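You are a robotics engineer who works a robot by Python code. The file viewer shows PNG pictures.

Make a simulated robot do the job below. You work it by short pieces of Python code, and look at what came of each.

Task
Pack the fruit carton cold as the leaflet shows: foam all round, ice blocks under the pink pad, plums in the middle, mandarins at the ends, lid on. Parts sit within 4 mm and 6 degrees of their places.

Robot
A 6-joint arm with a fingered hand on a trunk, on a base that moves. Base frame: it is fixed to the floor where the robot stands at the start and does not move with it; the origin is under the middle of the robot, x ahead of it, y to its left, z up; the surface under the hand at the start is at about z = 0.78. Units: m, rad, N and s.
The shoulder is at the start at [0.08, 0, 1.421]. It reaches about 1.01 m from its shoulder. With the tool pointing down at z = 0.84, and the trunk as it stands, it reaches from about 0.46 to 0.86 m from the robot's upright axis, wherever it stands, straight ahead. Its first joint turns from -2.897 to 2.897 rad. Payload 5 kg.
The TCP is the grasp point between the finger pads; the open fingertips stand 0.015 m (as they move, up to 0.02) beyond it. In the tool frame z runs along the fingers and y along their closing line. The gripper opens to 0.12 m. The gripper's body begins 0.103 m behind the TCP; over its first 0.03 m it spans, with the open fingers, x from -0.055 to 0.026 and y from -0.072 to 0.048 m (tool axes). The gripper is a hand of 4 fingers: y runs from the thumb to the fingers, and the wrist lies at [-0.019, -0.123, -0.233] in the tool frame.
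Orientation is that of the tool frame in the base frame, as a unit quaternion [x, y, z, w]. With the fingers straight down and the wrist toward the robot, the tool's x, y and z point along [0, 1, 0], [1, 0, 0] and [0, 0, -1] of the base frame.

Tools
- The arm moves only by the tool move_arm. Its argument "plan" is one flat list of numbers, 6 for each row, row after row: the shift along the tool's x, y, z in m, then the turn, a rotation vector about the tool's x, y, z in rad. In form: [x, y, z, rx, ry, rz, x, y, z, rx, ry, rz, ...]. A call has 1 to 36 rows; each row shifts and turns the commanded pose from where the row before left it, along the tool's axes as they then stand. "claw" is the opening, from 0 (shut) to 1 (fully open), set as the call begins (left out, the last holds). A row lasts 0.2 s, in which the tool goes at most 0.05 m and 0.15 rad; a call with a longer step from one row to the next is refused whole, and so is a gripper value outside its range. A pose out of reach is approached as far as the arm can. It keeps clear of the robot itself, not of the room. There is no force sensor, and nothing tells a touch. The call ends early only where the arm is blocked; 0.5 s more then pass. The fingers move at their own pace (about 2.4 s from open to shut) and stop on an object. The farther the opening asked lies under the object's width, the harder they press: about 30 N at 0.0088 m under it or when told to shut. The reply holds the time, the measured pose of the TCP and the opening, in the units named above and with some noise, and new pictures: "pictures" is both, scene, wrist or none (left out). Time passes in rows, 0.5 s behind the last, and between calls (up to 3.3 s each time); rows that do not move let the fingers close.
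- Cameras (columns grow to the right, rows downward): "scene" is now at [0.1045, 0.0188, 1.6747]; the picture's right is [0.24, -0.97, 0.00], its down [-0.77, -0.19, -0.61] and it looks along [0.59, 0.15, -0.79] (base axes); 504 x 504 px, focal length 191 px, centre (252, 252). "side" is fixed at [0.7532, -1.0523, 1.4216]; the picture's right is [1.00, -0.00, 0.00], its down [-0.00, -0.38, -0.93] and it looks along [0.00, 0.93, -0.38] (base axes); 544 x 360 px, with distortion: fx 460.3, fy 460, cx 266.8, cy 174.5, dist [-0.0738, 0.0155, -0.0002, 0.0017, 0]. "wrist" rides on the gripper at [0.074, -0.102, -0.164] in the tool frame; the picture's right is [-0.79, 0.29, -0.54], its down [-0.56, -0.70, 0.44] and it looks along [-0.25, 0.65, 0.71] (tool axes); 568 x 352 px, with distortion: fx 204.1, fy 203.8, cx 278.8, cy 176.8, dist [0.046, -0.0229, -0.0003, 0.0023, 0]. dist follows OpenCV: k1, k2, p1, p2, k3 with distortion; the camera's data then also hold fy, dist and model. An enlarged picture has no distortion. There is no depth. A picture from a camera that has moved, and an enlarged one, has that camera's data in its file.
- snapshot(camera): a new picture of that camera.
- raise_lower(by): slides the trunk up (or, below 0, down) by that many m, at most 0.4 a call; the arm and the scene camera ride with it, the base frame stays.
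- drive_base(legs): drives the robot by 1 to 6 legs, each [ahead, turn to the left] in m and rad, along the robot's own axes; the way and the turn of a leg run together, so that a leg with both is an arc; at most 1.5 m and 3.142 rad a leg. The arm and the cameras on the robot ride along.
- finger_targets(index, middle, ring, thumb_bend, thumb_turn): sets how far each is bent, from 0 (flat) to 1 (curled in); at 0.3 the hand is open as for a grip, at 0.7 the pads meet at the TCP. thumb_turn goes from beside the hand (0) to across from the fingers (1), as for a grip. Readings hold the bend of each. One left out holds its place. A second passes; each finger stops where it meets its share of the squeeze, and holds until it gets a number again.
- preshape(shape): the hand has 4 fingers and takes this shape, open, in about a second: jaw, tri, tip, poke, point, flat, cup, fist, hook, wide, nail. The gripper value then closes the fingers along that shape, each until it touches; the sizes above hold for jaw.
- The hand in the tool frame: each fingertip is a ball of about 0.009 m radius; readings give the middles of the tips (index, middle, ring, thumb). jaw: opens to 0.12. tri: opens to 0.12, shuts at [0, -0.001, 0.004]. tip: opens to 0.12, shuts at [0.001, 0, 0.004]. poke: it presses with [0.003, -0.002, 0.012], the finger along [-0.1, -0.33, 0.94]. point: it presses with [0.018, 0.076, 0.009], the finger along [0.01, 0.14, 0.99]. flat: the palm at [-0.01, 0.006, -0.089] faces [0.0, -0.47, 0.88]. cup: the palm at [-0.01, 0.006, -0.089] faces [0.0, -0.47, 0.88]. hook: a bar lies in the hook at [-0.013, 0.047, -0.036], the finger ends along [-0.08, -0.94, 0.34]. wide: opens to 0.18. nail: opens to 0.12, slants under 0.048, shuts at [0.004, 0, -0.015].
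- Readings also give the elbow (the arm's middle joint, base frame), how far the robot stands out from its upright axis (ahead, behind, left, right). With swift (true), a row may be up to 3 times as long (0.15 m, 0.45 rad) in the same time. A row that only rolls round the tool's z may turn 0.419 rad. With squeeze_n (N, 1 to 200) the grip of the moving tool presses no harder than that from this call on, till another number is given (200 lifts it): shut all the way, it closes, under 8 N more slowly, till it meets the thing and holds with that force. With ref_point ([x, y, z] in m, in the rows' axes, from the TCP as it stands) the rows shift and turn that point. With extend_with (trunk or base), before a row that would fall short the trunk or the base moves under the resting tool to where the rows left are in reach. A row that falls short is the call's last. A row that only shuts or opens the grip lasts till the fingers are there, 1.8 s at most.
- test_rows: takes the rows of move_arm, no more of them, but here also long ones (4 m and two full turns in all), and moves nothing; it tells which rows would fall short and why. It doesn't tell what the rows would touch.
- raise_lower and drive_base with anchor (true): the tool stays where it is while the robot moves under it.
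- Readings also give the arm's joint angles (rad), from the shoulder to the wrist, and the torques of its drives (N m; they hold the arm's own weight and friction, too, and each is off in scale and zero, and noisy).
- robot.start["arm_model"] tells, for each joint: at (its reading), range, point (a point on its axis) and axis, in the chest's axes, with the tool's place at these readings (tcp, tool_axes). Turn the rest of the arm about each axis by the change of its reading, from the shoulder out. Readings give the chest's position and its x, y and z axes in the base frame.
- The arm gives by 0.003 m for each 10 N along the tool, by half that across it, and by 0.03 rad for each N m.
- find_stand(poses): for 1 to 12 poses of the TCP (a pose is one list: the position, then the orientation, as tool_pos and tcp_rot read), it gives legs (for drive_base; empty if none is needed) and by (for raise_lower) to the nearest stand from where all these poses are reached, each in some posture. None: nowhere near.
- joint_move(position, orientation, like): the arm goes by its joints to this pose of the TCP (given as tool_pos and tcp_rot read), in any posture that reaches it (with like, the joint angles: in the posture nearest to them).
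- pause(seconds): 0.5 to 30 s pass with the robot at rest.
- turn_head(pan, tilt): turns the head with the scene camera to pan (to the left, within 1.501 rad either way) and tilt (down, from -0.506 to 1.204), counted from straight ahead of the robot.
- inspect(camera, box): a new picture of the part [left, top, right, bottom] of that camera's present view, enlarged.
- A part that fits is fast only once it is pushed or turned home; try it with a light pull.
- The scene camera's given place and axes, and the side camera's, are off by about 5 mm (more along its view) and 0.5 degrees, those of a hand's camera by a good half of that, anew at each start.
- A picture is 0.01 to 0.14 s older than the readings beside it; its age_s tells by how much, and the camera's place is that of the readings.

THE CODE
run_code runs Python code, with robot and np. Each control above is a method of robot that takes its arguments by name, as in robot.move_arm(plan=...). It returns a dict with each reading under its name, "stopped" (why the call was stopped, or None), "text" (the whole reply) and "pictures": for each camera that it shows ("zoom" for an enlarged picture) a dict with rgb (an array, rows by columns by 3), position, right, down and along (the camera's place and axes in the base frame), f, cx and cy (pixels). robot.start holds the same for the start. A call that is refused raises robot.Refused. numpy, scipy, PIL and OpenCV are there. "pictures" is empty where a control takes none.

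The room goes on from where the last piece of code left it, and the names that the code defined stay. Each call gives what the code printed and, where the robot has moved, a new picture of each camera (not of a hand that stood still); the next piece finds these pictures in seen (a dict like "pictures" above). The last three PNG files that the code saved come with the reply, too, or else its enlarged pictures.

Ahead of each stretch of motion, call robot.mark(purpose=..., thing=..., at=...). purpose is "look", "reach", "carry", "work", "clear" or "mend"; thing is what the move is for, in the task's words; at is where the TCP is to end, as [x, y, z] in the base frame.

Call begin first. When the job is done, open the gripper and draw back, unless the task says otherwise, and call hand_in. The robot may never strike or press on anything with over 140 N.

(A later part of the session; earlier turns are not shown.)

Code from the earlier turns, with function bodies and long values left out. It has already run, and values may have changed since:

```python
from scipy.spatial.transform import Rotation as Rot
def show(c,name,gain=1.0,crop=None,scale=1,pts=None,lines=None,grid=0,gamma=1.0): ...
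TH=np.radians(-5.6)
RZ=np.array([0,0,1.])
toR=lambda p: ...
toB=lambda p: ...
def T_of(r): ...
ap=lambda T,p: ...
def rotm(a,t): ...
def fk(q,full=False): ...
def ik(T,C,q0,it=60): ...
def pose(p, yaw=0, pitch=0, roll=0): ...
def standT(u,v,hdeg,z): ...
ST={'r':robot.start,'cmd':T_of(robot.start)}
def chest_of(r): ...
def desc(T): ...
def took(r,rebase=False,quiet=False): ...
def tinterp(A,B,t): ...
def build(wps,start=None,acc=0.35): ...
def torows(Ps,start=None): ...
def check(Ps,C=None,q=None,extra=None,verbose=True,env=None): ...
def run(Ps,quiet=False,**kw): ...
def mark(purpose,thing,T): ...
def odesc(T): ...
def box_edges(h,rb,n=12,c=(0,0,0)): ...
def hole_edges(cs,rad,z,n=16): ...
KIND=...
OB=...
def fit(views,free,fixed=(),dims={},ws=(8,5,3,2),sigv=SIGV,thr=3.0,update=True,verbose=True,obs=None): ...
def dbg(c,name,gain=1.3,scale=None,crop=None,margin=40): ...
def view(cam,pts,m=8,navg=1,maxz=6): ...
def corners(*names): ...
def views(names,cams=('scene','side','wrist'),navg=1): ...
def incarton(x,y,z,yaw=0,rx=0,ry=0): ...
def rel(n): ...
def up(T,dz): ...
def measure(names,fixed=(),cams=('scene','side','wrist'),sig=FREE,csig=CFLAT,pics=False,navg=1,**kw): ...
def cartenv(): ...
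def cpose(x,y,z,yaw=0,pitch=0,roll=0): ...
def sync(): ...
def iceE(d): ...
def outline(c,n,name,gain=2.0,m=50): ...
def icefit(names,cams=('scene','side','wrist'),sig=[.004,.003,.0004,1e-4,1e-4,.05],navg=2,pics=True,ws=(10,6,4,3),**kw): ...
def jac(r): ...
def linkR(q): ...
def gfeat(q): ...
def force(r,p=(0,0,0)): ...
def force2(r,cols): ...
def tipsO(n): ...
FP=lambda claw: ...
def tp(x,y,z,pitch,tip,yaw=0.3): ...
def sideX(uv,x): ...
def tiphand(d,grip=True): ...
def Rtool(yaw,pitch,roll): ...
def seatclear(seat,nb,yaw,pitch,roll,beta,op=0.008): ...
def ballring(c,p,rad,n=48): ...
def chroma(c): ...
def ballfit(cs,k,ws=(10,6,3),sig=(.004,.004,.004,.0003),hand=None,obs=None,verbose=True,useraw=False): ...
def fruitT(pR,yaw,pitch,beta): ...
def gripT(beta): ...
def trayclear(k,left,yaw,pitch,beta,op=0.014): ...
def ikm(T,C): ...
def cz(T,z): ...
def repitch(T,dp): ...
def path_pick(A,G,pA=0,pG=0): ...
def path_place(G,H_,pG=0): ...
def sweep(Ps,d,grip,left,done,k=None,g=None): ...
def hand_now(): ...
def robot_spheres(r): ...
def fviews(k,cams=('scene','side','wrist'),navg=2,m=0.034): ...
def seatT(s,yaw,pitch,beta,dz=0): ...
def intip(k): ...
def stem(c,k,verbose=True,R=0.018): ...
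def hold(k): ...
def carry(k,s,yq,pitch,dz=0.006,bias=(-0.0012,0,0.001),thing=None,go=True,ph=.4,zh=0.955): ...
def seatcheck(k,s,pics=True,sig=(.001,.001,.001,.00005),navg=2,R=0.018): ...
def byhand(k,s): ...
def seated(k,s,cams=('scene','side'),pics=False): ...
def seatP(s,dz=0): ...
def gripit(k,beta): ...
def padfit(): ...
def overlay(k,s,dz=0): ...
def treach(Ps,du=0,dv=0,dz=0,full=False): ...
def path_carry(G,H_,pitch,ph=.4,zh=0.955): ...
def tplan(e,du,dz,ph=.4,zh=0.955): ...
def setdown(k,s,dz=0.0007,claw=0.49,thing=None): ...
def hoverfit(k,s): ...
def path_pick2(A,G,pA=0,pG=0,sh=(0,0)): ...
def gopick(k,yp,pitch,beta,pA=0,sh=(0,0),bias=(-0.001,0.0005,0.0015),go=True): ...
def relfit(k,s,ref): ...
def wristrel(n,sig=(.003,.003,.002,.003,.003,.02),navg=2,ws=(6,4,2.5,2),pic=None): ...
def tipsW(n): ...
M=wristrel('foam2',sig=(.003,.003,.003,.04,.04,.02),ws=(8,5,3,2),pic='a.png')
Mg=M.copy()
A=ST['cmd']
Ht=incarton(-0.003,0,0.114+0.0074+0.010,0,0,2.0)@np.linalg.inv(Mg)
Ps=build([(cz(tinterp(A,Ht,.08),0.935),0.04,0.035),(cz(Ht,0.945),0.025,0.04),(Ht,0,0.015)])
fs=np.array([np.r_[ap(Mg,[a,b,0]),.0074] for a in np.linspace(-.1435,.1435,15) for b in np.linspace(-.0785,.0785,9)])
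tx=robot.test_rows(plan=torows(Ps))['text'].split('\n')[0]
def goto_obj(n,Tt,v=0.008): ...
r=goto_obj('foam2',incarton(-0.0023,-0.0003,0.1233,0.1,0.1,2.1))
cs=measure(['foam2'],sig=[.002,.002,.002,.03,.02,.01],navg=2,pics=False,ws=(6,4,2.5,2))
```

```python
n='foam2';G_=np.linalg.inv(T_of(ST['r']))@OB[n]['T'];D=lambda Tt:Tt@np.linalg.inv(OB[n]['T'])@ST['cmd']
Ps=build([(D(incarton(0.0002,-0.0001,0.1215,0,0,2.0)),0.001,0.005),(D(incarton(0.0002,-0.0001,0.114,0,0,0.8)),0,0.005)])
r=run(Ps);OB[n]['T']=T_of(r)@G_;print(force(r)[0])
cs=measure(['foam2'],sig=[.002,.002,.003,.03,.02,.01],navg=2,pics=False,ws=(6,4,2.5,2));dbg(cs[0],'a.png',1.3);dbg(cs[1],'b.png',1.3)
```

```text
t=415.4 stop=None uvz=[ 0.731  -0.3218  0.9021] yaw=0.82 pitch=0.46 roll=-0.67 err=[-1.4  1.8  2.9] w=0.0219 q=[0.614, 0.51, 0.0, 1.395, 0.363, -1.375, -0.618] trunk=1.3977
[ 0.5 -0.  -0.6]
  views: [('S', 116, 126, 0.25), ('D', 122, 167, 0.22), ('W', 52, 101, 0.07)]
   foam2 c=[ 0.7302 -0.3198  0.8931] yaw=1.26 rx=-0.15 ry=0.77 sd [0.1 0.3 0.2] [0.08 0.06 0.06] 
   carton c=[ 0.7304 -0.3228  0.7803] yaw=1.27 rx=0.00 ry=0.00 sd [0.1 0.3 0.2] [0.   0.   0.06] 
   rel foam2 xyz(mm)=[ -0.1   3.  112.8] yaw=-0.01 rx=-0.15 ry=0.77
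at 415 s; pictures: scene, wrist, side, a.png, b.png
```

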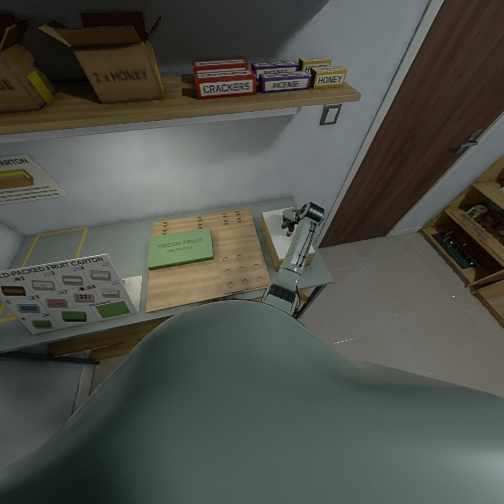

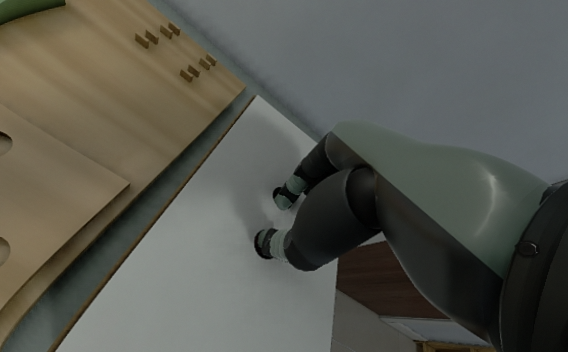

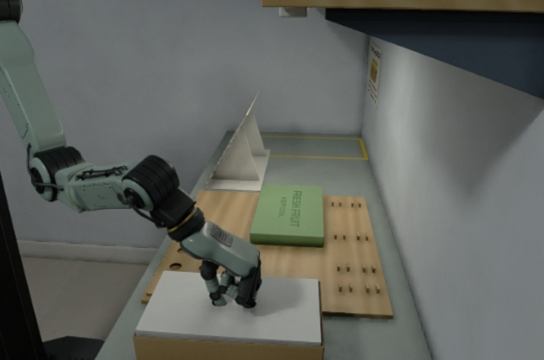

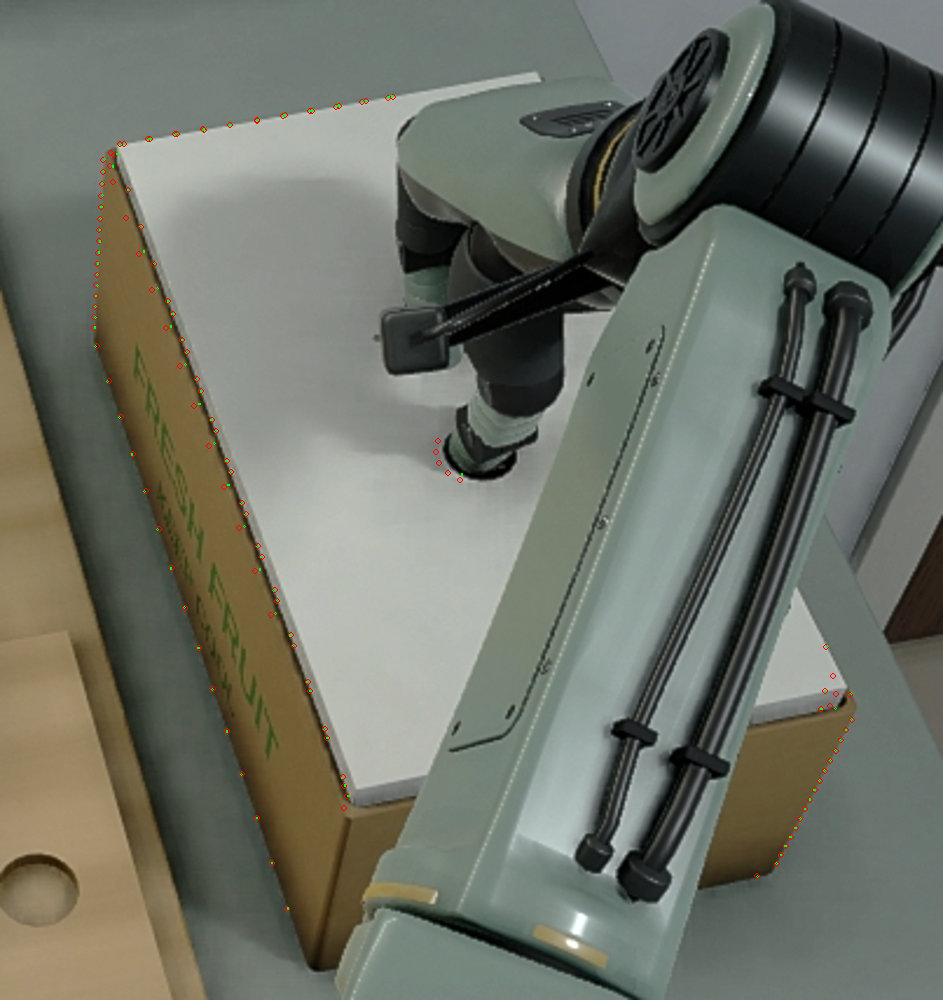

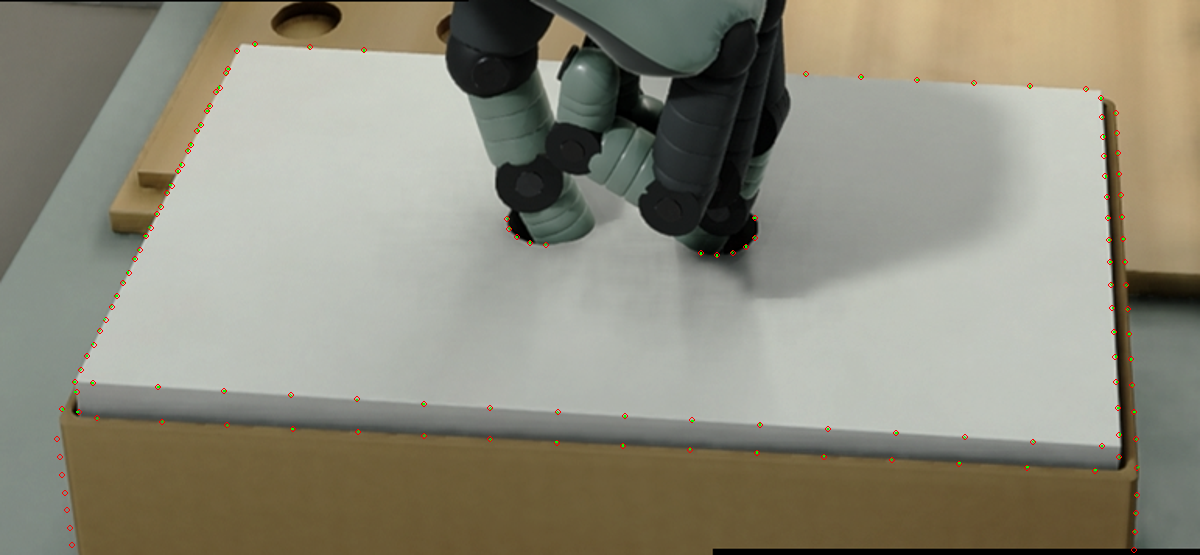

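```python
Tc=np.eye(4);Tc[:3,:3]=rotm(RZ,TH+np.radians(1.29));Tc[:3,3]=toB([0.7306,-0.3214,0.7794]);OB['carton']['T']=Tc;sync();cartenv()
OB[n]['T']=T_of(ST['r'])@G_;print(rel(n))
OB[n]['T']=incarton(0,0.2e-3,0.1136,0,0,0.8)
r=goto_obj(n,incarton(0,0.2e-3,0.1050,0,0,0),v=0.005);print(force(r)[0],rel(n),r['fingertips'])
c=view('side',corners('carton'),navg=2);show(c,'b.png',1.3,scale=1.3)
c=view('scene',corners('carton'),navg=2);show(c,'a.png',1.3,scale=1.5)
```

```text
xyz(mm)=[ -0.2   1.  113. ] yaw=-0.23 rx=-0.28 ry=0.94
t=416.1 stop=None uvz=[ 0.7319 -0.3229  0.8938] yaw=0.98 pitch=-0.36 roll=-0.96 err=[-0.4  0.7  3.2] w=0.0219 q=[0.62, 0.501, 0.0, 1.381, 0.374, -1.342, -0.634] trunk=1.3977
[ 0.6 -0.1 -0.8] xyz(mm)=[  1.   -1.  105.3] yaw=0.17 rx=-0.30 ry=-0.02 [[0.0011, 0.0198, 0.0041], [-0.0112, -0.003, -0.0688], [-0.0325, -0.0058, -0.077], [-0.0004, -0.0207, 0.0027]]
at 416 s; pictures: scene, wrist, side, b.png, a.png
```

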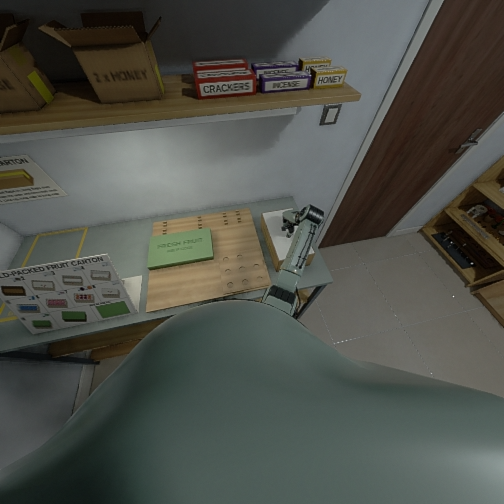

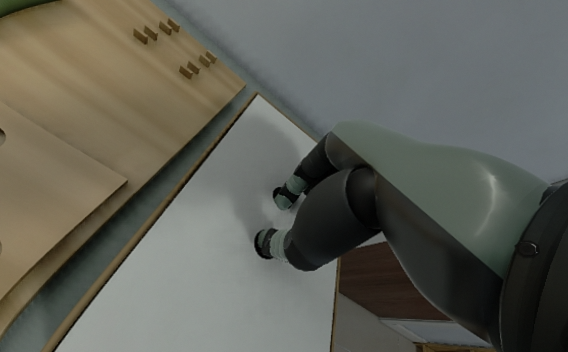

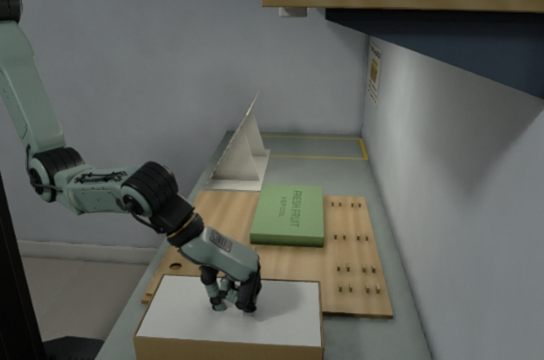

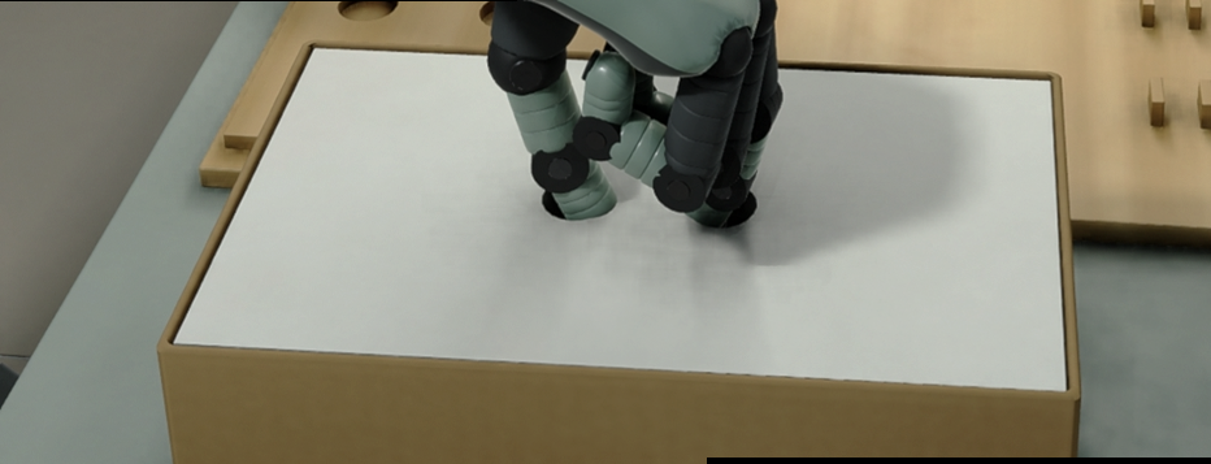

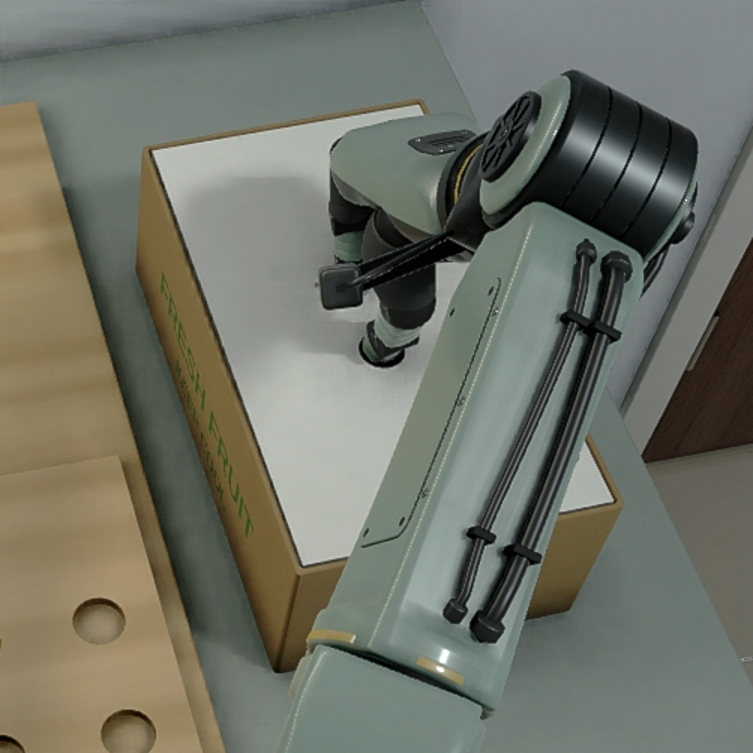

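```python
mark('clear','top foam',up(ST['cmd'],0.05))
r=run([ST['cmd']],claw=0.27);print(r['fingertips'],force(r)[0])
OB['foam2']['T']=incarton(0,0,0.1052)
vs=views(['lid'],cams=('scene','side'),navg=3)
cs=fit(vs,{'lid':[.003,.003,.001,1e-5,1e-5,.02]},dims={'lid':[.003,.003,.002,1e-5]},ws=(5,3,2),sigv={'S':(.0005,.0007),'D':(.0005,.0005)})
for c,n_ in zip(cs,'ab'):dbg(c,n_+'.png',1.5,margin=60)
```

```text
t=417.6 stop=None uvz=[ 0.7318 -0.3227  0.8937] yaw=0.98 pitch=-0.36 roll=-0.96 err=[-0.5  0.9  3.1] w=0.0307 q=[0.618, 0.501, 0.0, 1.381, 0.374, -1.342, -0.634] trunk=1.3977
[[0.0008, 0.0254, 0.0053], [-0.0124, -0.0042, -0.0594], [-0.0328, -0.0083, -0.0681], [0.0002, -0.0261, 0.0029]] [ 1.8  0.  -1.8]
  views: [('S', 52, 52, 0.12), ('D', 50, 52, 0.09)]
   lid c=[0.8054 0.2229 0.8079] yaw=89.69 rx=0.00 ry=-0.00 sd [0.6 0.9 0.7] [0.   0.   0.06] [0.3187 0.192  0.0369 0.003 ]
at 418 s; pictures: scene, wrist, side, a.png, b.png
```

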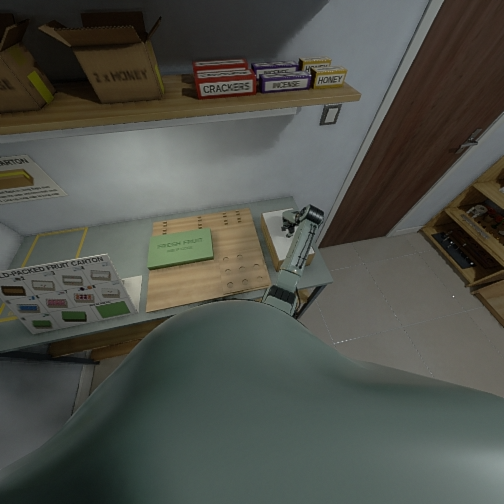

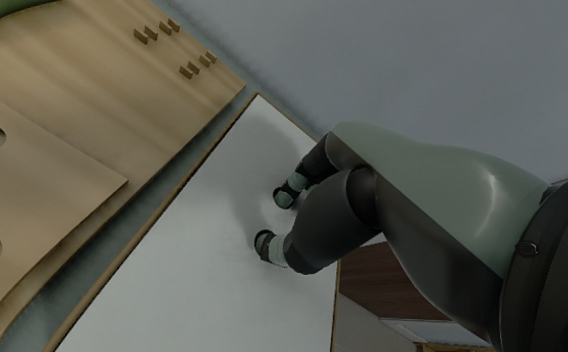

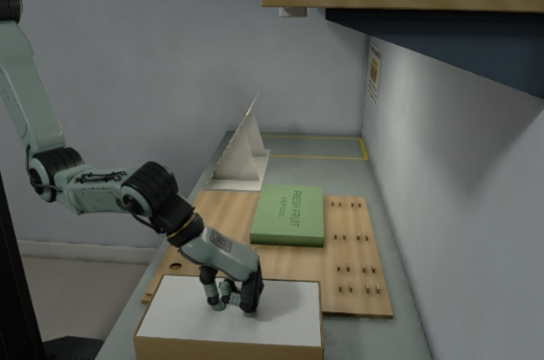

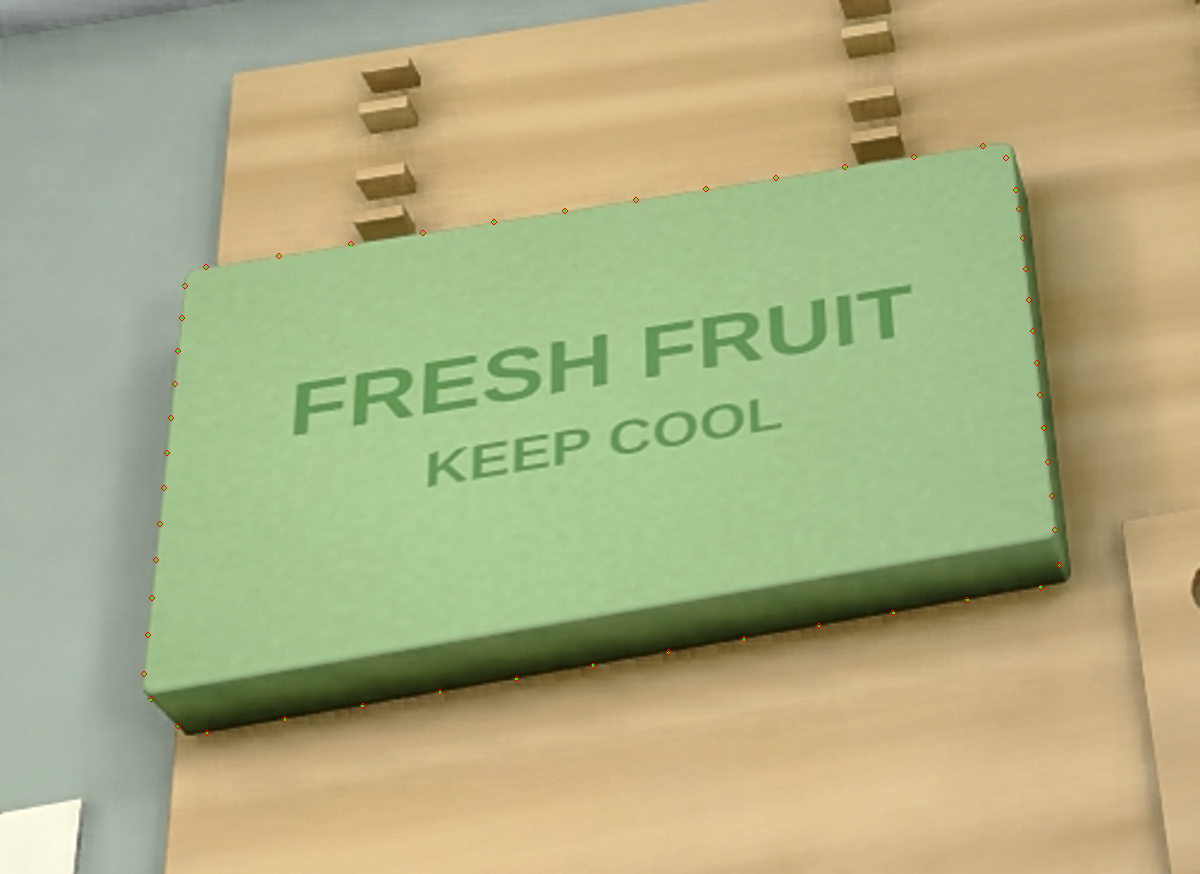

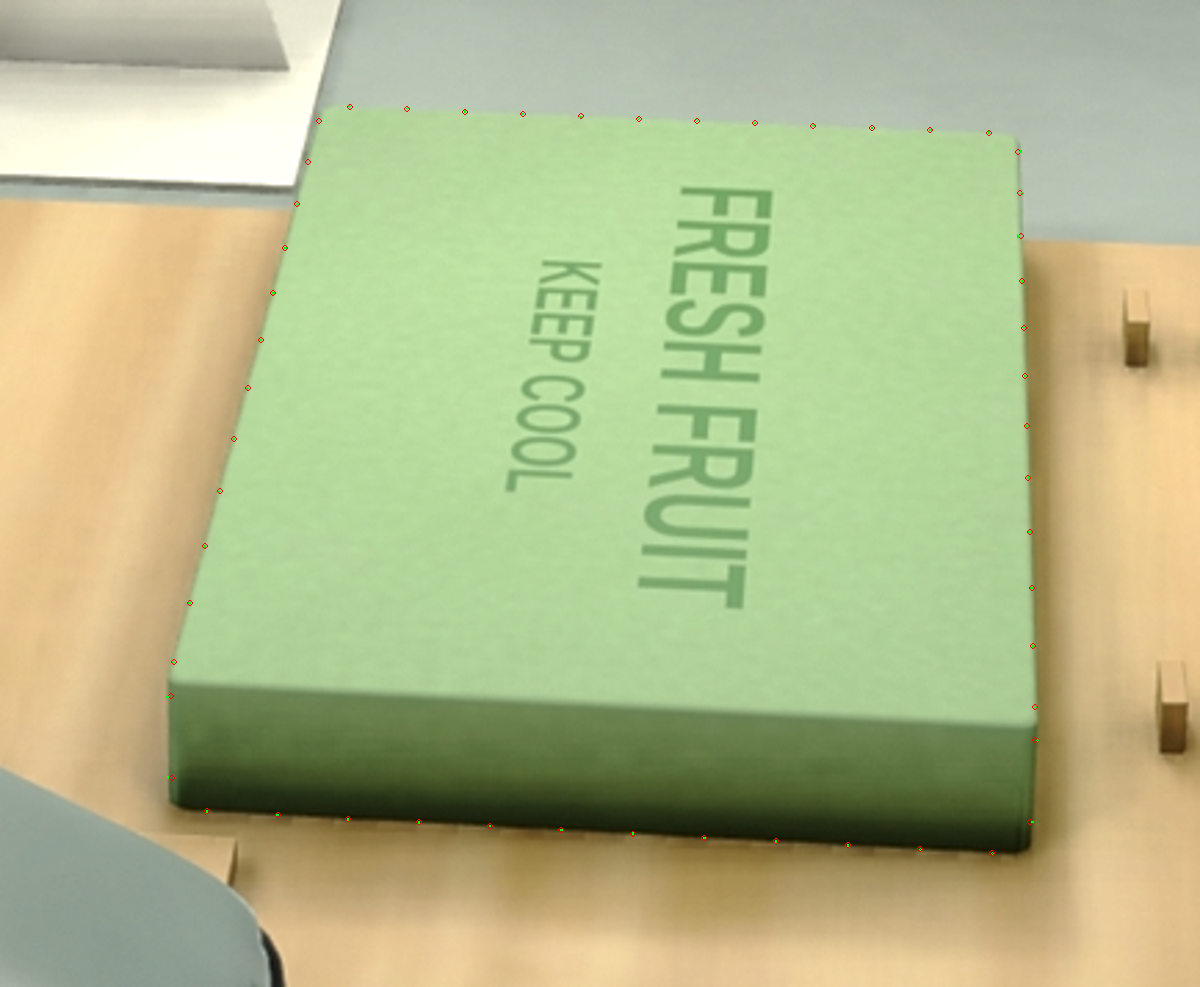

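```python
LW,LH=0.096,0.0174
def lidT(u,v,z,yaw):
    T=np.eye(4);T[:3,:3]=rotm(RZ,TH+np.radians(yaw));T[:3,3]=toB([u,v,z]);return T
def lgrip(tau,palmup=True,x=0,y=LW-0.001,z=0):
    t=np.radians(tau);zz=np.array([0,-np.cos(t),-np.sin(t)]);yy=np.array([0,np.sin(t),-np.cos(t)])*(1 if palmup else -1)
    M=np.eye(4);M[:3,:3]=np.array([np.cross(yy,zz),yy,zz]).T;M[:3,3]=[x,y,z];return M
Lp=lidT(0.546,0.223,0.8089,90);Lq=incarton(0,0,0.114+0.0174-0.012)
q0=np.array(ST['r']['joint angles'])
for pu,tau in((True,18),(False,25)):
    for ub in(0.07,0.0,-0.07,-0.14):
        for zt in(1.2,1.3,1.4):
            C=standT(ub,-0.009,-0.65,zt);out=[]
            for L_,via in((Lp,[pose([0.6,0.22,0.9],90 if pu else 0,0),pose([0.5,0.22,0.85],150 if pu else 0,30 if pu else -30)]),(Lq,[pose([0.7,-0.2,0.9],45 if pu else -45,0),pose([0.7,-0.2,0.9],90 if pu else -90,30 if pu else -30)])):
                q=q0.copy()
                for T in via+[L_@lgrip(tau,pu)]:q,e=ik(T,C,q,it=150)
                out.append(f"{np.delete(q,2).round(2)} e={e:.3f}")
            print(pu,ub,zt,*out)
```

```text
True 0.07 1.2 [-1.15 -0.08  2.41 -0.6  -1.97 -2.35] e=0.000 [ 0.04  0.72  1.48 -0.69 -2.01 -2.02] e=0.010
True 0.07 1.3 [-1.15 -0.21  2.2  -0.55 -1.69 -2.16] e=0.000 [ 0.04  0.62  1.36 -0.64 -1.85 -1.87] e=0.000
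True 0.07 1.4 [-1.15 -0.25  1.94 -0.55 -1.43 -2.  ] e=0.000 [ 0.04  0.57  1.14 -0.61 -1.64 -1.71] e=0.000
True 0.0 1.2 [-0.94  0.    2.32 -0.51 -1.89 -2.48] e=0.000 [ 0.04  0.89  1.12 -0.65 -1.89 -1.89] e=0.000
True 0.0 1.3 [-0.94 -0.12  2.12 -0.48 -1.6  -2.32] e=0.000 [ 0.04  0.82  0.97 -0.62 -1.71 -1.76] e=0.000
True 0.0 1.4 [-0.94 -0.16  1.86 -0.49 -1.34 -2.18] e=0.000 [ 0.04  0.84  0.63 -0.61 -1.45 -1.57] e=0.000
True -0.07 1.2 [-0.79  0.11  2.2  -0.43 -1.82 -2.58] e=0.000 [ 0.03  1.19  0.5  -0.61 -1.63 -1.69] e=0.000
True -0.07 1.3 [-0.79 -0.01  2.01 -0.41 -1.54 -2.45] e=0.000 [ 0.03  1.09  0.43 -0.6  -1.49 -1.6 ] e=0.014
True -0.07 1.4 [-0.79 -0.05  1.75 -0.43 -1.27 -2.33] e=0.000 [ 0.04  0.91  0.57 -0.58 -1.41 -1.59] e=0.041
True -0.14 1.2 [-0.67  0.22  2.04 -0.36 -1.74 -2.64] e=0.000 [ 0.03  1.23  0.43 -0.57 -1.6  -1.68] e=0.060
True -0.14 1.3 [-0.67  0.12  1.86 -0.36 -1.47 -2.54] e=0.000 [ 0.03  1.25  0.13 -0.58 -1.34 -1.54] e=0.081
True -0.14 1.4 [-0.67  0.08  1.6  -0.38 -1.2  -2.43] e=0.000 [ 0.03  0.93  0.58 -0.55 -1.39 -1.63] e=0.094
False 0.07 1.2 [-1.41 -0.41  2.05 -1.77 -1.38  1.54] e=0.000 [-0.09  0.46  1.32 -1.79 -1.58  1.35] e=0.000
False 0.07 1.3 [-1.41 -0.36  1.72 -1.81 -1.45  1.82] e=0.000 [-0.09  0.47  1.   -1.77 -1.65  1.65] e=0.000
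False 0.07 1.4 [-1.41 -0.24  1.3  -1.84 -1.52  2.11] e=0.000 [-0.09  0.77  0.11 -1.7  -1.75  2.24] e=0.006
False 0.0 1.2 [-1.11 -0.35  2.01 -1.76 -1.09  1.58] e=0.000 [-0.09  0.67  0.96 -1.78 -1.61  1.5 ] e=0.000
False 0.0 1.3 [-1.11 -0.31  1.68 -1.89 -1.17  1.88] e=0.000 [-0.09  0.84  0.32 -1.74 -1.7   1.96] e=0.000
False 0.0 1.4 [-1.11 -0.19  1.26 -2.   -1.28  2.19] e=0.000 [-0.09  0.82  0.15 -1.73 -1.72  2.16] e=0.064
False -0.07 1.2 [-0.89 -0.25  1.94 -1.75 -0.87  1.6 ] e=0.000 [-0.08  0.92  0.49 -1.77 -1.64  1.72] e=0.012
False -0.07 1.3 [-0.89 -0.22  1.61 -1.97 -0.95  1.95] e=0.000 [-0.08  1.02  0.03 -1.75 -1.71  2.07] e=0.062
False -0.07 1.4 [-0.89 -0.1   1.18 -2.14 -1.1   2.28] e=0.000 [-0.08  0.74  0.43 -1.77 -1.68  1.95] e=0.115
False -0.14 1.2 [-0.72 -0.13  1.83 -1.75 -0.7   1.62] e=0.000 [-0.07  0.98  0.43 -1.79 -1.62  1.71] e=0.076
False -0.14 1.3 [-0.72 -0.1   1.5  -2.05 -0.8   2.03] e=0.000 [-0.07  1.06  0.03 -1.77 -1.69  2.03] e=0.121
False -0.14 1.4 [-0.72  0.02  1.04 -2.27 -0.99  2.39] e=0.000 [-0.07  0.73  0.55 -1.8  -1.59  1.86] e=0.160
at 418 s; pictures: none, as the robot has not moved
```

```python
C0=chest_of(ST['r']);u0=toR(C0[:3,3])[0];z0=C0[2,3];print(u0,z0)
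Gp=Lp@lgrip(18);Gq=Lq@lgrip(18)
def back(T,d):
    M=T.copy();M[:3,3]-=T[:3,2]*d;return M
for ub in(0.03,0.0,-0.03,-0.06):
    for zt in(1.25,1.32,1.40):
        Ps=[pose([0.62,0.22,0.88],90,0),pose([0.52,0.22,0.90],150,30),back(Gp,0.04),Gp,up(Gp,0.05),up(Gp,0.125),up(tinterp(Gp,Gq,.5),0.08),up(Gq,0.04),Gq,back(Gq,0.04)]
        print(ub,zt,treach(Ps,ub-u0,0,zt-z0))
```

```text
0.07134234494556578 1.3977
0.03 1.25 row 2, 3, 4, 5, 6, 7, 8, 9, 10 (row 2: joint 5 at its end (1 is at the should
0.03 1.32 row 2, 3, 4, 5, 6, 7, 8, 9, 10 (row 2: joint 5 at its end (1 is at the should
0.03 1.4 row 2, 3 (row 2: joint 5 at its end (1 is at the shoulder); short by 0.041 m 
0.0 1.25 row 2, 3, 4, 5, 6, 7, 8, 9, 10 (row 2: joint 5 at its end (1 is at the should
0.0 1.32 row 2, 3, 4, 5, 6, 7, 8, 9, 10 (row 2: joint 5 at its end (1 is at the should
0.0 1.4 row 2, 3 (row 2: joint 5 at its end (1 is at the shoulder); short by 0.034 m 
-0.03 1.25 row 2, 3, 4, 5, 6, 7, 8, 9, 10 (row 2: joint 5 at its end (1 is at the should
-0.03 1.32 row 2, 3 (row 2: joint 5 at its end (1 is at the shoulder); short by 0.064 m 
-0.03 1.4 row 2, 3, 9 (row 2: joint 5 at its end (1 is at the shoulder); short by 0.024
-0.06 1.25 row 2, 3, 4, 5, 6, 7, 8, 9, 10 (row 2: joint 5 at its end (1 is at the should
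-0.06 1.32 row 2, 3, 9 (row 2: joint 5 at its end (1 is at the shoulder); short by 0.055
-0.06 1.4 row 2, 8, 9, 10 (row 2: joint 5 at its end (1 is at the shoulder); short by 0
at 418 s; pictures: scene, wrist, side
```

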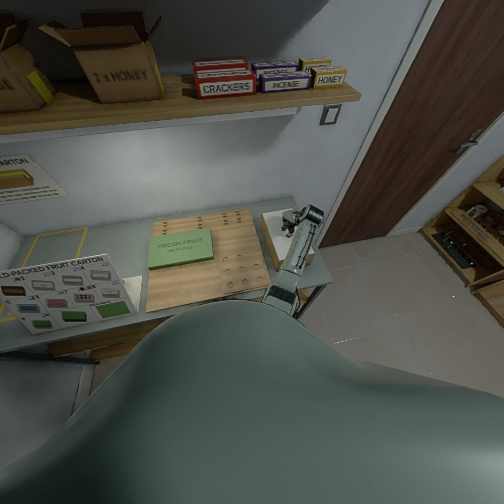

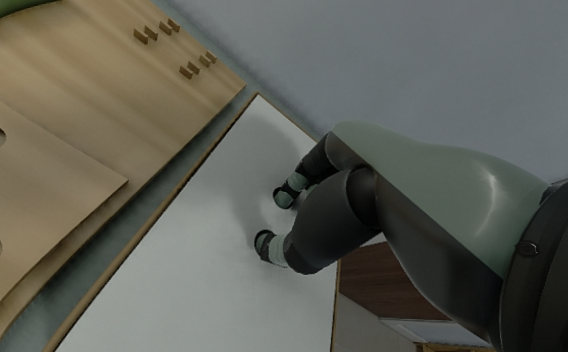

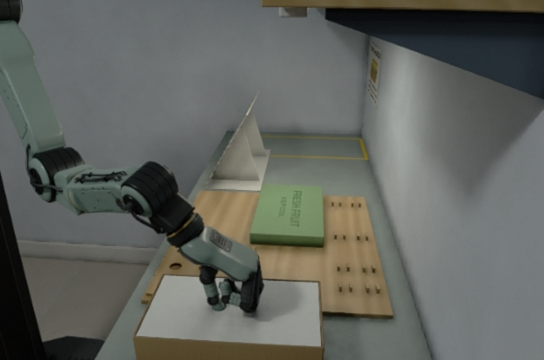

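```python
def jpath(A,B,C,qa,qb,bump=0,n=None,vias=()):
    qa,_=ik(A,C,qa,it=150);qb,e=ik(B,C,qb,it=150);n=n or 12;out=[]
    for t in np.linspace(0,1,n+1)[1:]:
        T=C@fk(qa+(qb-qa)*t);T[2,3]+=bump*np.sin(np.pi*t);out.append(T)
    return out,qb
qpk=np.array([-1.1,-0.2,0,1.95,-0.5,-1.43,-2.05])
D0=pose([0.85,0.223,0.83],0,15);D1=pose([0.59,0.223,0.83],0,15)
for ub in(0.0713,0.04,0.0,-0.03):
    for zt in(1.33,1.3977,1.45):
        C=standT(ub,-0.009,-0.65,zt)
        J,qb=jpath(up(D1,0.06),back(Gp,0.05),C,q0,qpk,n=6)
        Ps=[up(D0,.05),D0,D1,up(D1,0.06)]+J+[Gp,up(Gp,0.05),up(Gp,0.125),up(tinterp(Gp,Gq,.5),0.08),up(Gq,0.04),Gq,back(Gq,0.04)]
        print(ub,zt,treach(Ps,ub-u0,0,zt-z0))
print([desc(T) for T in J])
```

```text
0.0713 1.33 ok
0.0713 1.3977 ok
0.0713 1.45 row 2 (row 2: the arm is stretched; short by 0.025 m and 0.0 rad; another pos
0.04 1.33 ok
0.04 1.3977 row 2 (row 2: the arm is stretched; short by 0.037 m and 0.0 rad; another pos
0.04 1.45 row 1, 2 (row 1: the arm is stretched; short by 0.026 m and 0.017 rad; anothe
0.0 1.33 row 1, 2 (row 1: the arm is stretched; short by 0.019 m and 0.017 rad; anothe
0.0 1.3977 row 1, 2, 3 (row 1: the arm is stretched; short by 0.052 m and 0.017 rad; ano
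0.0 1.45 row 1, 2, 3, 16 (row 1: the arm is stretched; short by 0.081 m and 0.035 rad;
-0.03 1.33 row 1, 2, 3 (row 1: the arm is stretched; short by 0.062 m and 0.017 rad; ano
-0.03 1.3977 row 1, 2, 3, 16 (row 1: the arm is stretched; short by 0.093 m and 0.035 rad;
-0.03 1.45 row 1, 2, 3, 15, 16, 17 (row 1: the arm is stretched; short by 0.12 m and 0.0
['uvz=[0.5415 0.2225 0.8589] yaw=23.41 pitch=16.46 roll=-12.73', 'uvz=[0.5029 0.2157 0.8374] yaw=46.31 pitch=23.03 roll=-24.48', 'uvz=[0.4738 0.209  0.8253] yaw=68.76 pitch=33.86 roll=-33.62', 'uvz=[0.4507 0.2071 0.821 ] yaw=92.43 pitch=47.61 roll=-38.21', 'uvz=[0.4289 0.2122 0.8217] yaw=123.24 pitch=62.26 roll=-32.94', 'uvz=[0.4034 0.223  0.8244] yaw=-180.00 pitch=72.00 roll=-0.00']
at 418 s; pictures: scene, wrist, side
```

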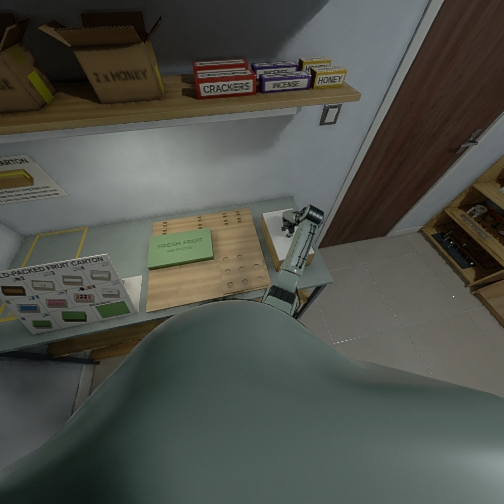

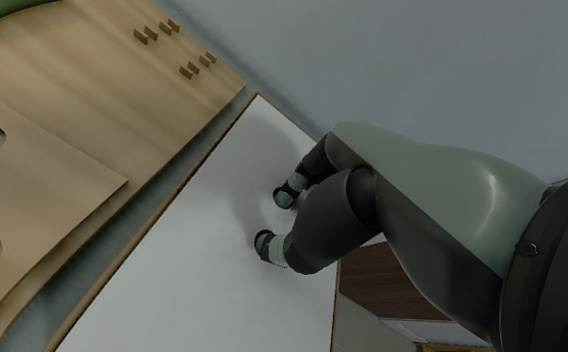

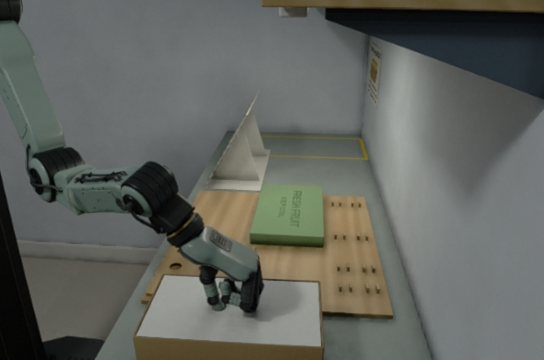

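```python
A=ST['cmd'];r=run(build([(up(A,0.025),0.01,0.02),(cz(tinterp(A,D0,.12),0.95),0,0.04)]))
r=robot.preshape(shape='tri');took(r);print(r['fingertips'],r['text'][-300:])
vs=views(['carton'],cams=('scene','side','wrist'),navg=2)
ob={a:dict(b) for a,b in OB.items()}
KIND['foamtop']=(lambda d:np.vstack([box_edges(np.array(d[:3])/2,0,16)[box_edges(np.array(d[:3])/2,0,16)[:,2]>d[2]*.49],hole_edges([(.027,0),(-.027,0)],.013,d[2]/2)]),KIND['foam'][1]);ob['foam2']['k']='foamtop'
cs=fit(vs,{'foam2':[.001,.001,.002,.01,.01,.005],'carton':[.001,.001,.0002,1e-5,1e-5,.005]},ws=(3,2,1.5),obs=ob)
M_=np.linalg.inv(ob['carton']['T'])@ob['foam2']['T'];print((M_[:3,3]*1000).round(1),np.degrees(Rot.from_matrix(M_[:3,:3]).as_rotvec()).round(2))
dbg(cs[1],'a.png',1.3)
```

```text
t=419.1 stop=None uvz=[ 0.7444 -0.2572  0.9527] yaw=0.65 pitch=1.19 roll=-0.62 err=[-2.   0.8  2.7] w=0.0306 q=[0.501, 0.501, 0.0, 1.571, 0.29, -1.511, -0.461] trunk=1.3977
t=420.0 stop=None uvz=[ 0.7438 -0.2569  0.9548] yaw=0.65 pitch=1.11 roll=-0.70 err=[-2.6  1.1  4.8] w=0.1098 q=[0.501, 0.501, 0.0, 1.571, 0.291, -1.513, -0.461] trunk=1.3977
[[0.0115, 0.0676, 0.0043], [-0.0125, 0.0602, 0.0054], [-0.0332, -0.0078, -0.0663], [-0.0004, -0.0678, 0.0029]] 81]
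trunk travel left (down, up): [-0.678, 0.162]
robot x, y, heading: [0.0759, -0.0119, -0.103]
stands out: [0.768, 0.296, 0.338, 0.338]
chest position: [0.0704, -0.0131, 1.3977]
chest axes: [[0.9941, -0.1085, -0.0001], [0.1085, 0.9941, 0.0001], [0.0001, -0.0001, 1.0]]
head pan, tilt: [-0.202, 1.0]
  views: [('S', 98, 103, 0.21), ('D', 165, 206, 0.12), ('W', 65, 140, 0.12)]
   foam2 c=[ 0.7308 -0.3219  0.8849] yaw=1.21 rx=-0.02 ry=0.04 sd [0.1 0.2 0.1] [0.05 0.05 0.04] 
   carton c=[ 0.7306 -0.3211  0.7795] yaw=1.19 rx=-0.00 ry=0.00 sd [0.1 0.2 0.1] [0.   0.   0.04] 
[  0.2  -0.8 105.4] [-0.02  0.04  0.03]
at 422 s; pictures: scene, wrist, side, a.png
```

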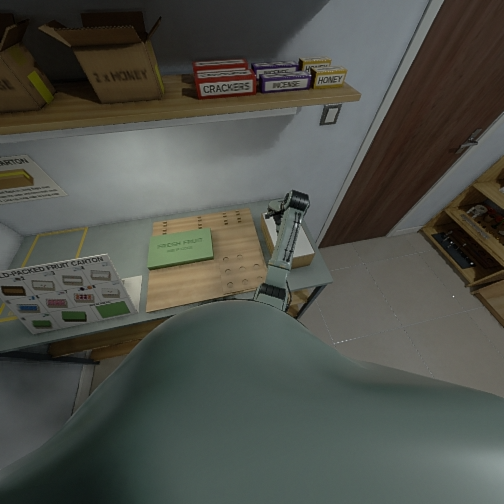

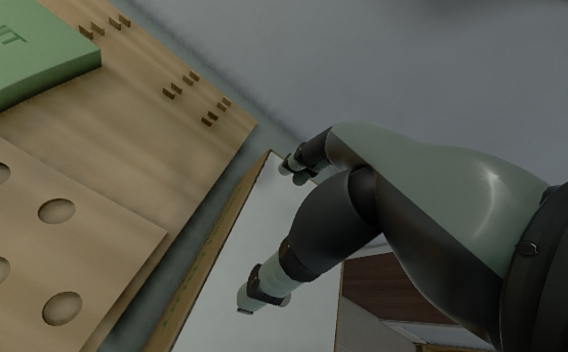

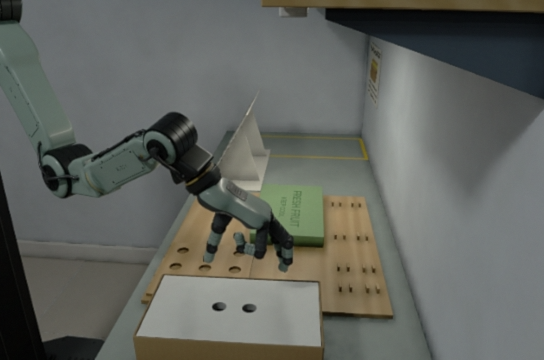

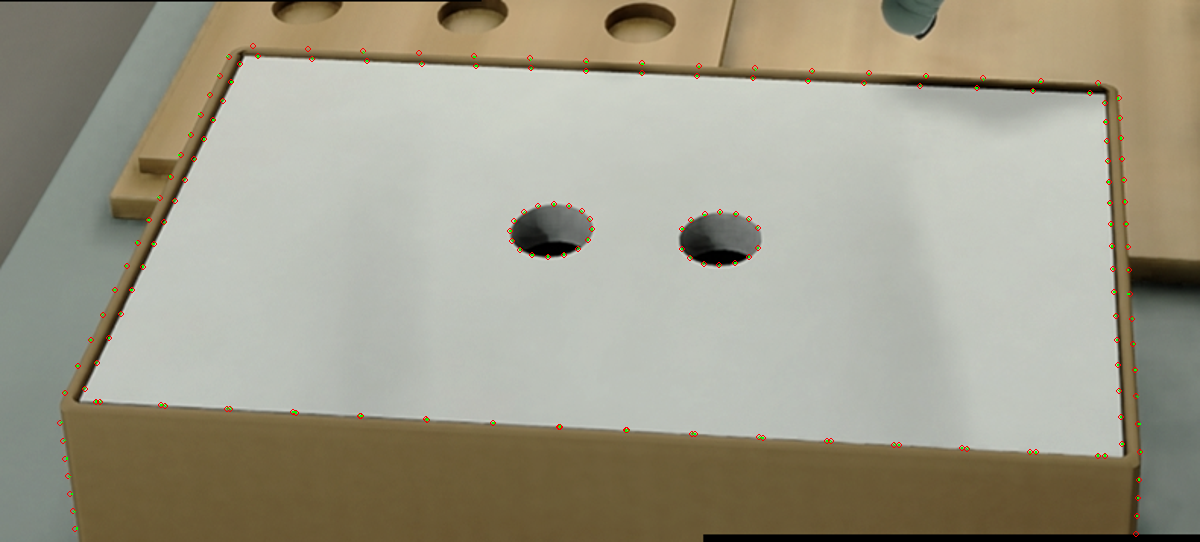

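```python
def tippose(pR,yaw,pitch,tip):
    T=pose([0,0,0],yaw,pitch);T[:3,3]=toB(pR)-T[:3,:3]@np.array(tip);return T
TF=np.array([-0.0005,0.069,0.005])
D0=tippose([0.926,0.222,0.8115],-0.3,14,TF);D1=tippose([0.655,0.216,0.8115],-0.3,14,TF)
print(desc(D0),'thumb',toR(ap(D0,[0,-0.07,0.003])).round(4))
A=ST['cmd'];Ps=build([(cz(tinterp(A,D0,.85),0.91),0.05,0.046),(up(D0,0.035),0.015,0.035),(D0,0,0.015)])
qs=check(Ps);tx=robot.test_rows(plan=torows(Ps+[D1]))['text'].split('\n')[0];print(tx)
if 'every row' in tx and qs[:,3].min()>0.35:
    mark('reach','lid',D0);r=run(Ps);print(r['fingertips'],force(r)[0]);print(tipsO('lid'))
    c=view('side',[ap(T_of(r),[a,b,c_]) for a in(-.04,.04) for b in(-.09,.11) for c_ in(-.05,.04)],navg=2);show(c,'a.png',1.3,scale=1.5)
```

```text
uvz=[0.8603 0.2228 0.833 ] yaw=-0.30 pitch=14.00 roll=-0.00 thumb [0.7916 0.2232 0.8471]
rows=16 ikerr=0.0000 elbow=[0.43,1.58] wrist=-1.51 j7=[-0.45,0.38] sh=0.48 {'parts': 0.053}
every row is in reach
t=428.0 stop=None uvz=[0.8576 0.2238 0.8353] yaw=-0.05 pitch=13.49 roll=-0.18 err=[-2.7  0.9  2.3] w=0.1135 q=[-0.333, 0.915, 0.0, 0.504, -0.15, -1.035, 0.374] trunk=1.3977
[[0.0111, 0.0694, 0.0039], [-0.0106, 0.0688, 0.0037], [-0.0332, -0.0078, -0.0663], [0.0006, -0.0699, 0.0019]] [ 0.2  0.2 -0.7]
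[[12.5, -118.6, 7.4], [-9.2, -118.2, 7.8], [-31.9, -60.2, 93.8], [1.4, 16.3, 41.8]]
at 428 s; pictures: scene, wrist, side, a.png
```

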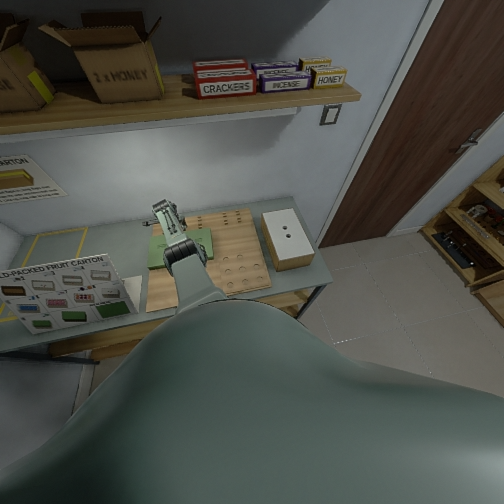

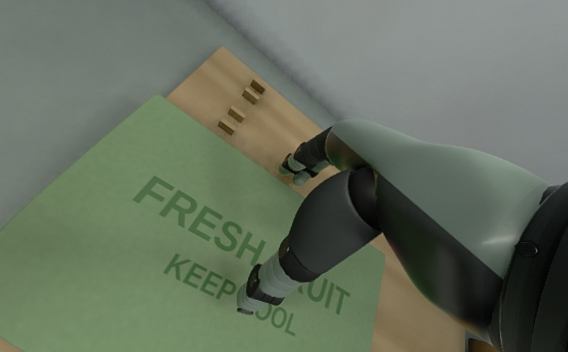

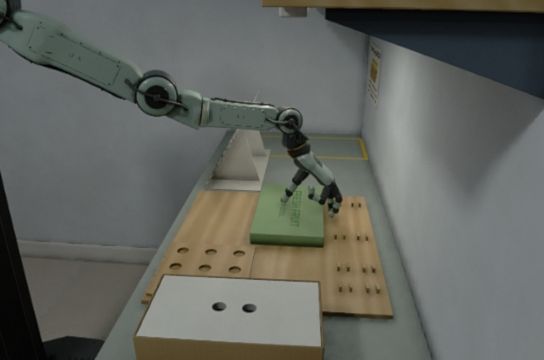

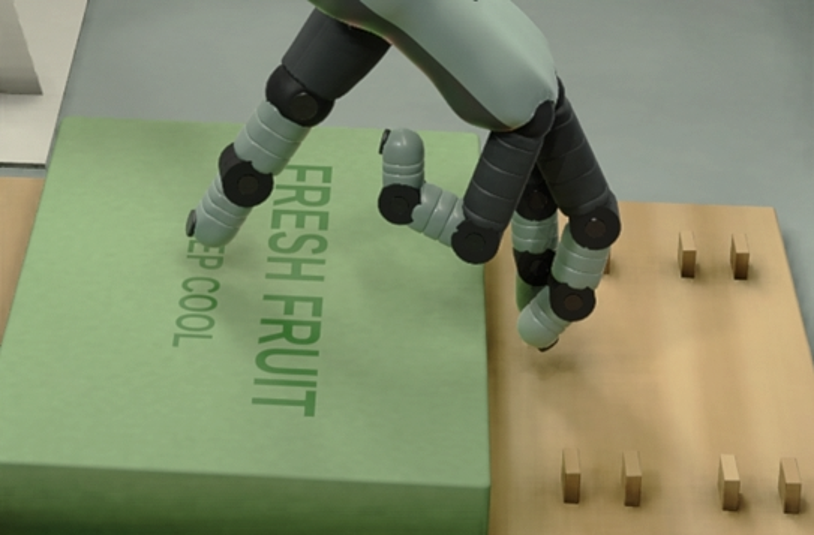

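```python
D1=tippose([0.654,0.216,0.8105],-0.3,14,TF);Dm=tippose([0.905,0.2215,0.8110],-0.3,14,TF)
Ps=build([(Dm,0.004,0.010),(D1,0,0.028)]);check(Ps)
mark('work','lid',D1);r=run(Ps);print(r['fingertips'],force(r)[0])
def lid_edges(d):
    E=box_edges(np.array(d[:3])/2,d[3],14);B=box_edges(np.array(d[:3])/2,0,14)
    bot=(E[:,2]<-d[2]*.3)&(np.abs(E[:,5])<.5);E[bot]=B[bot];return E
KIND['lid']=(lid_edges,KIND['box'][1]);OB['lid']['k']='lid';OB['lid']['d']=[0.3215,0.1915,0.0348,0.002]
tp=toR(ap(T_of(r),TF));OB['lid']['T']=lidT(tp[0]-0.009-0.096,tp[1],0.8089,89.7)
vs=views(['lid'],navg=2)
cs=fit(vs,{'lid':[.005,.005,.0005,1e-5,1e-5,.06]},ws=(20,12,8,5,3,2));print(tipsO('lid'))
for c,n_ in zip(cs,'abc'):dbg(c,n_+'.png',1.3)
```

```text
rows=13 ikerr=0.0000 elbow=[0.56,1.80] wrist=-1.59 j7=[0.36,0.47] sh=0.14 {'parts': 0.052}
t=431.4 stop=None uvz=[0.5846 0.2184 0.8319] yaw=-0.23 pitch=13.40 roll=-0.28 err=[-3.7  1.5 -0.1] w=0.1135 q=[-0.522, 0.136, 0.0, 1.81, -0.201, -1.583, 0.473] trunk=1.3977
[[0.0111, 0.0694, 0.0039], [-0.0106, 0.0688, 0.0037], [-0.0332, -0.0078, -0.0663], [0.0006, -0.0699, 0.0019]] [ 2.3  0.6 -3.2]
  views: [('S', 25, 35, 0.2), ('D', 39, 41, 0.5), ('W', 27, 45, 0.23)]
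   lid c=[0.5473 0.211  0.8093] yaw=93.12 rx=-0.00 ry=0.00 sd [0.2 0.5 0.3] [0.   0.   0.06] 
[[12.6, -104.7, 2.6], [-9.1, -102.9, 3.1], [-27.9, -43.5, 89.0], [10.0, 30.7, 36.9]]
at 434 s; pictures: scene, wrist, side, a.png, b.png, c.png
```

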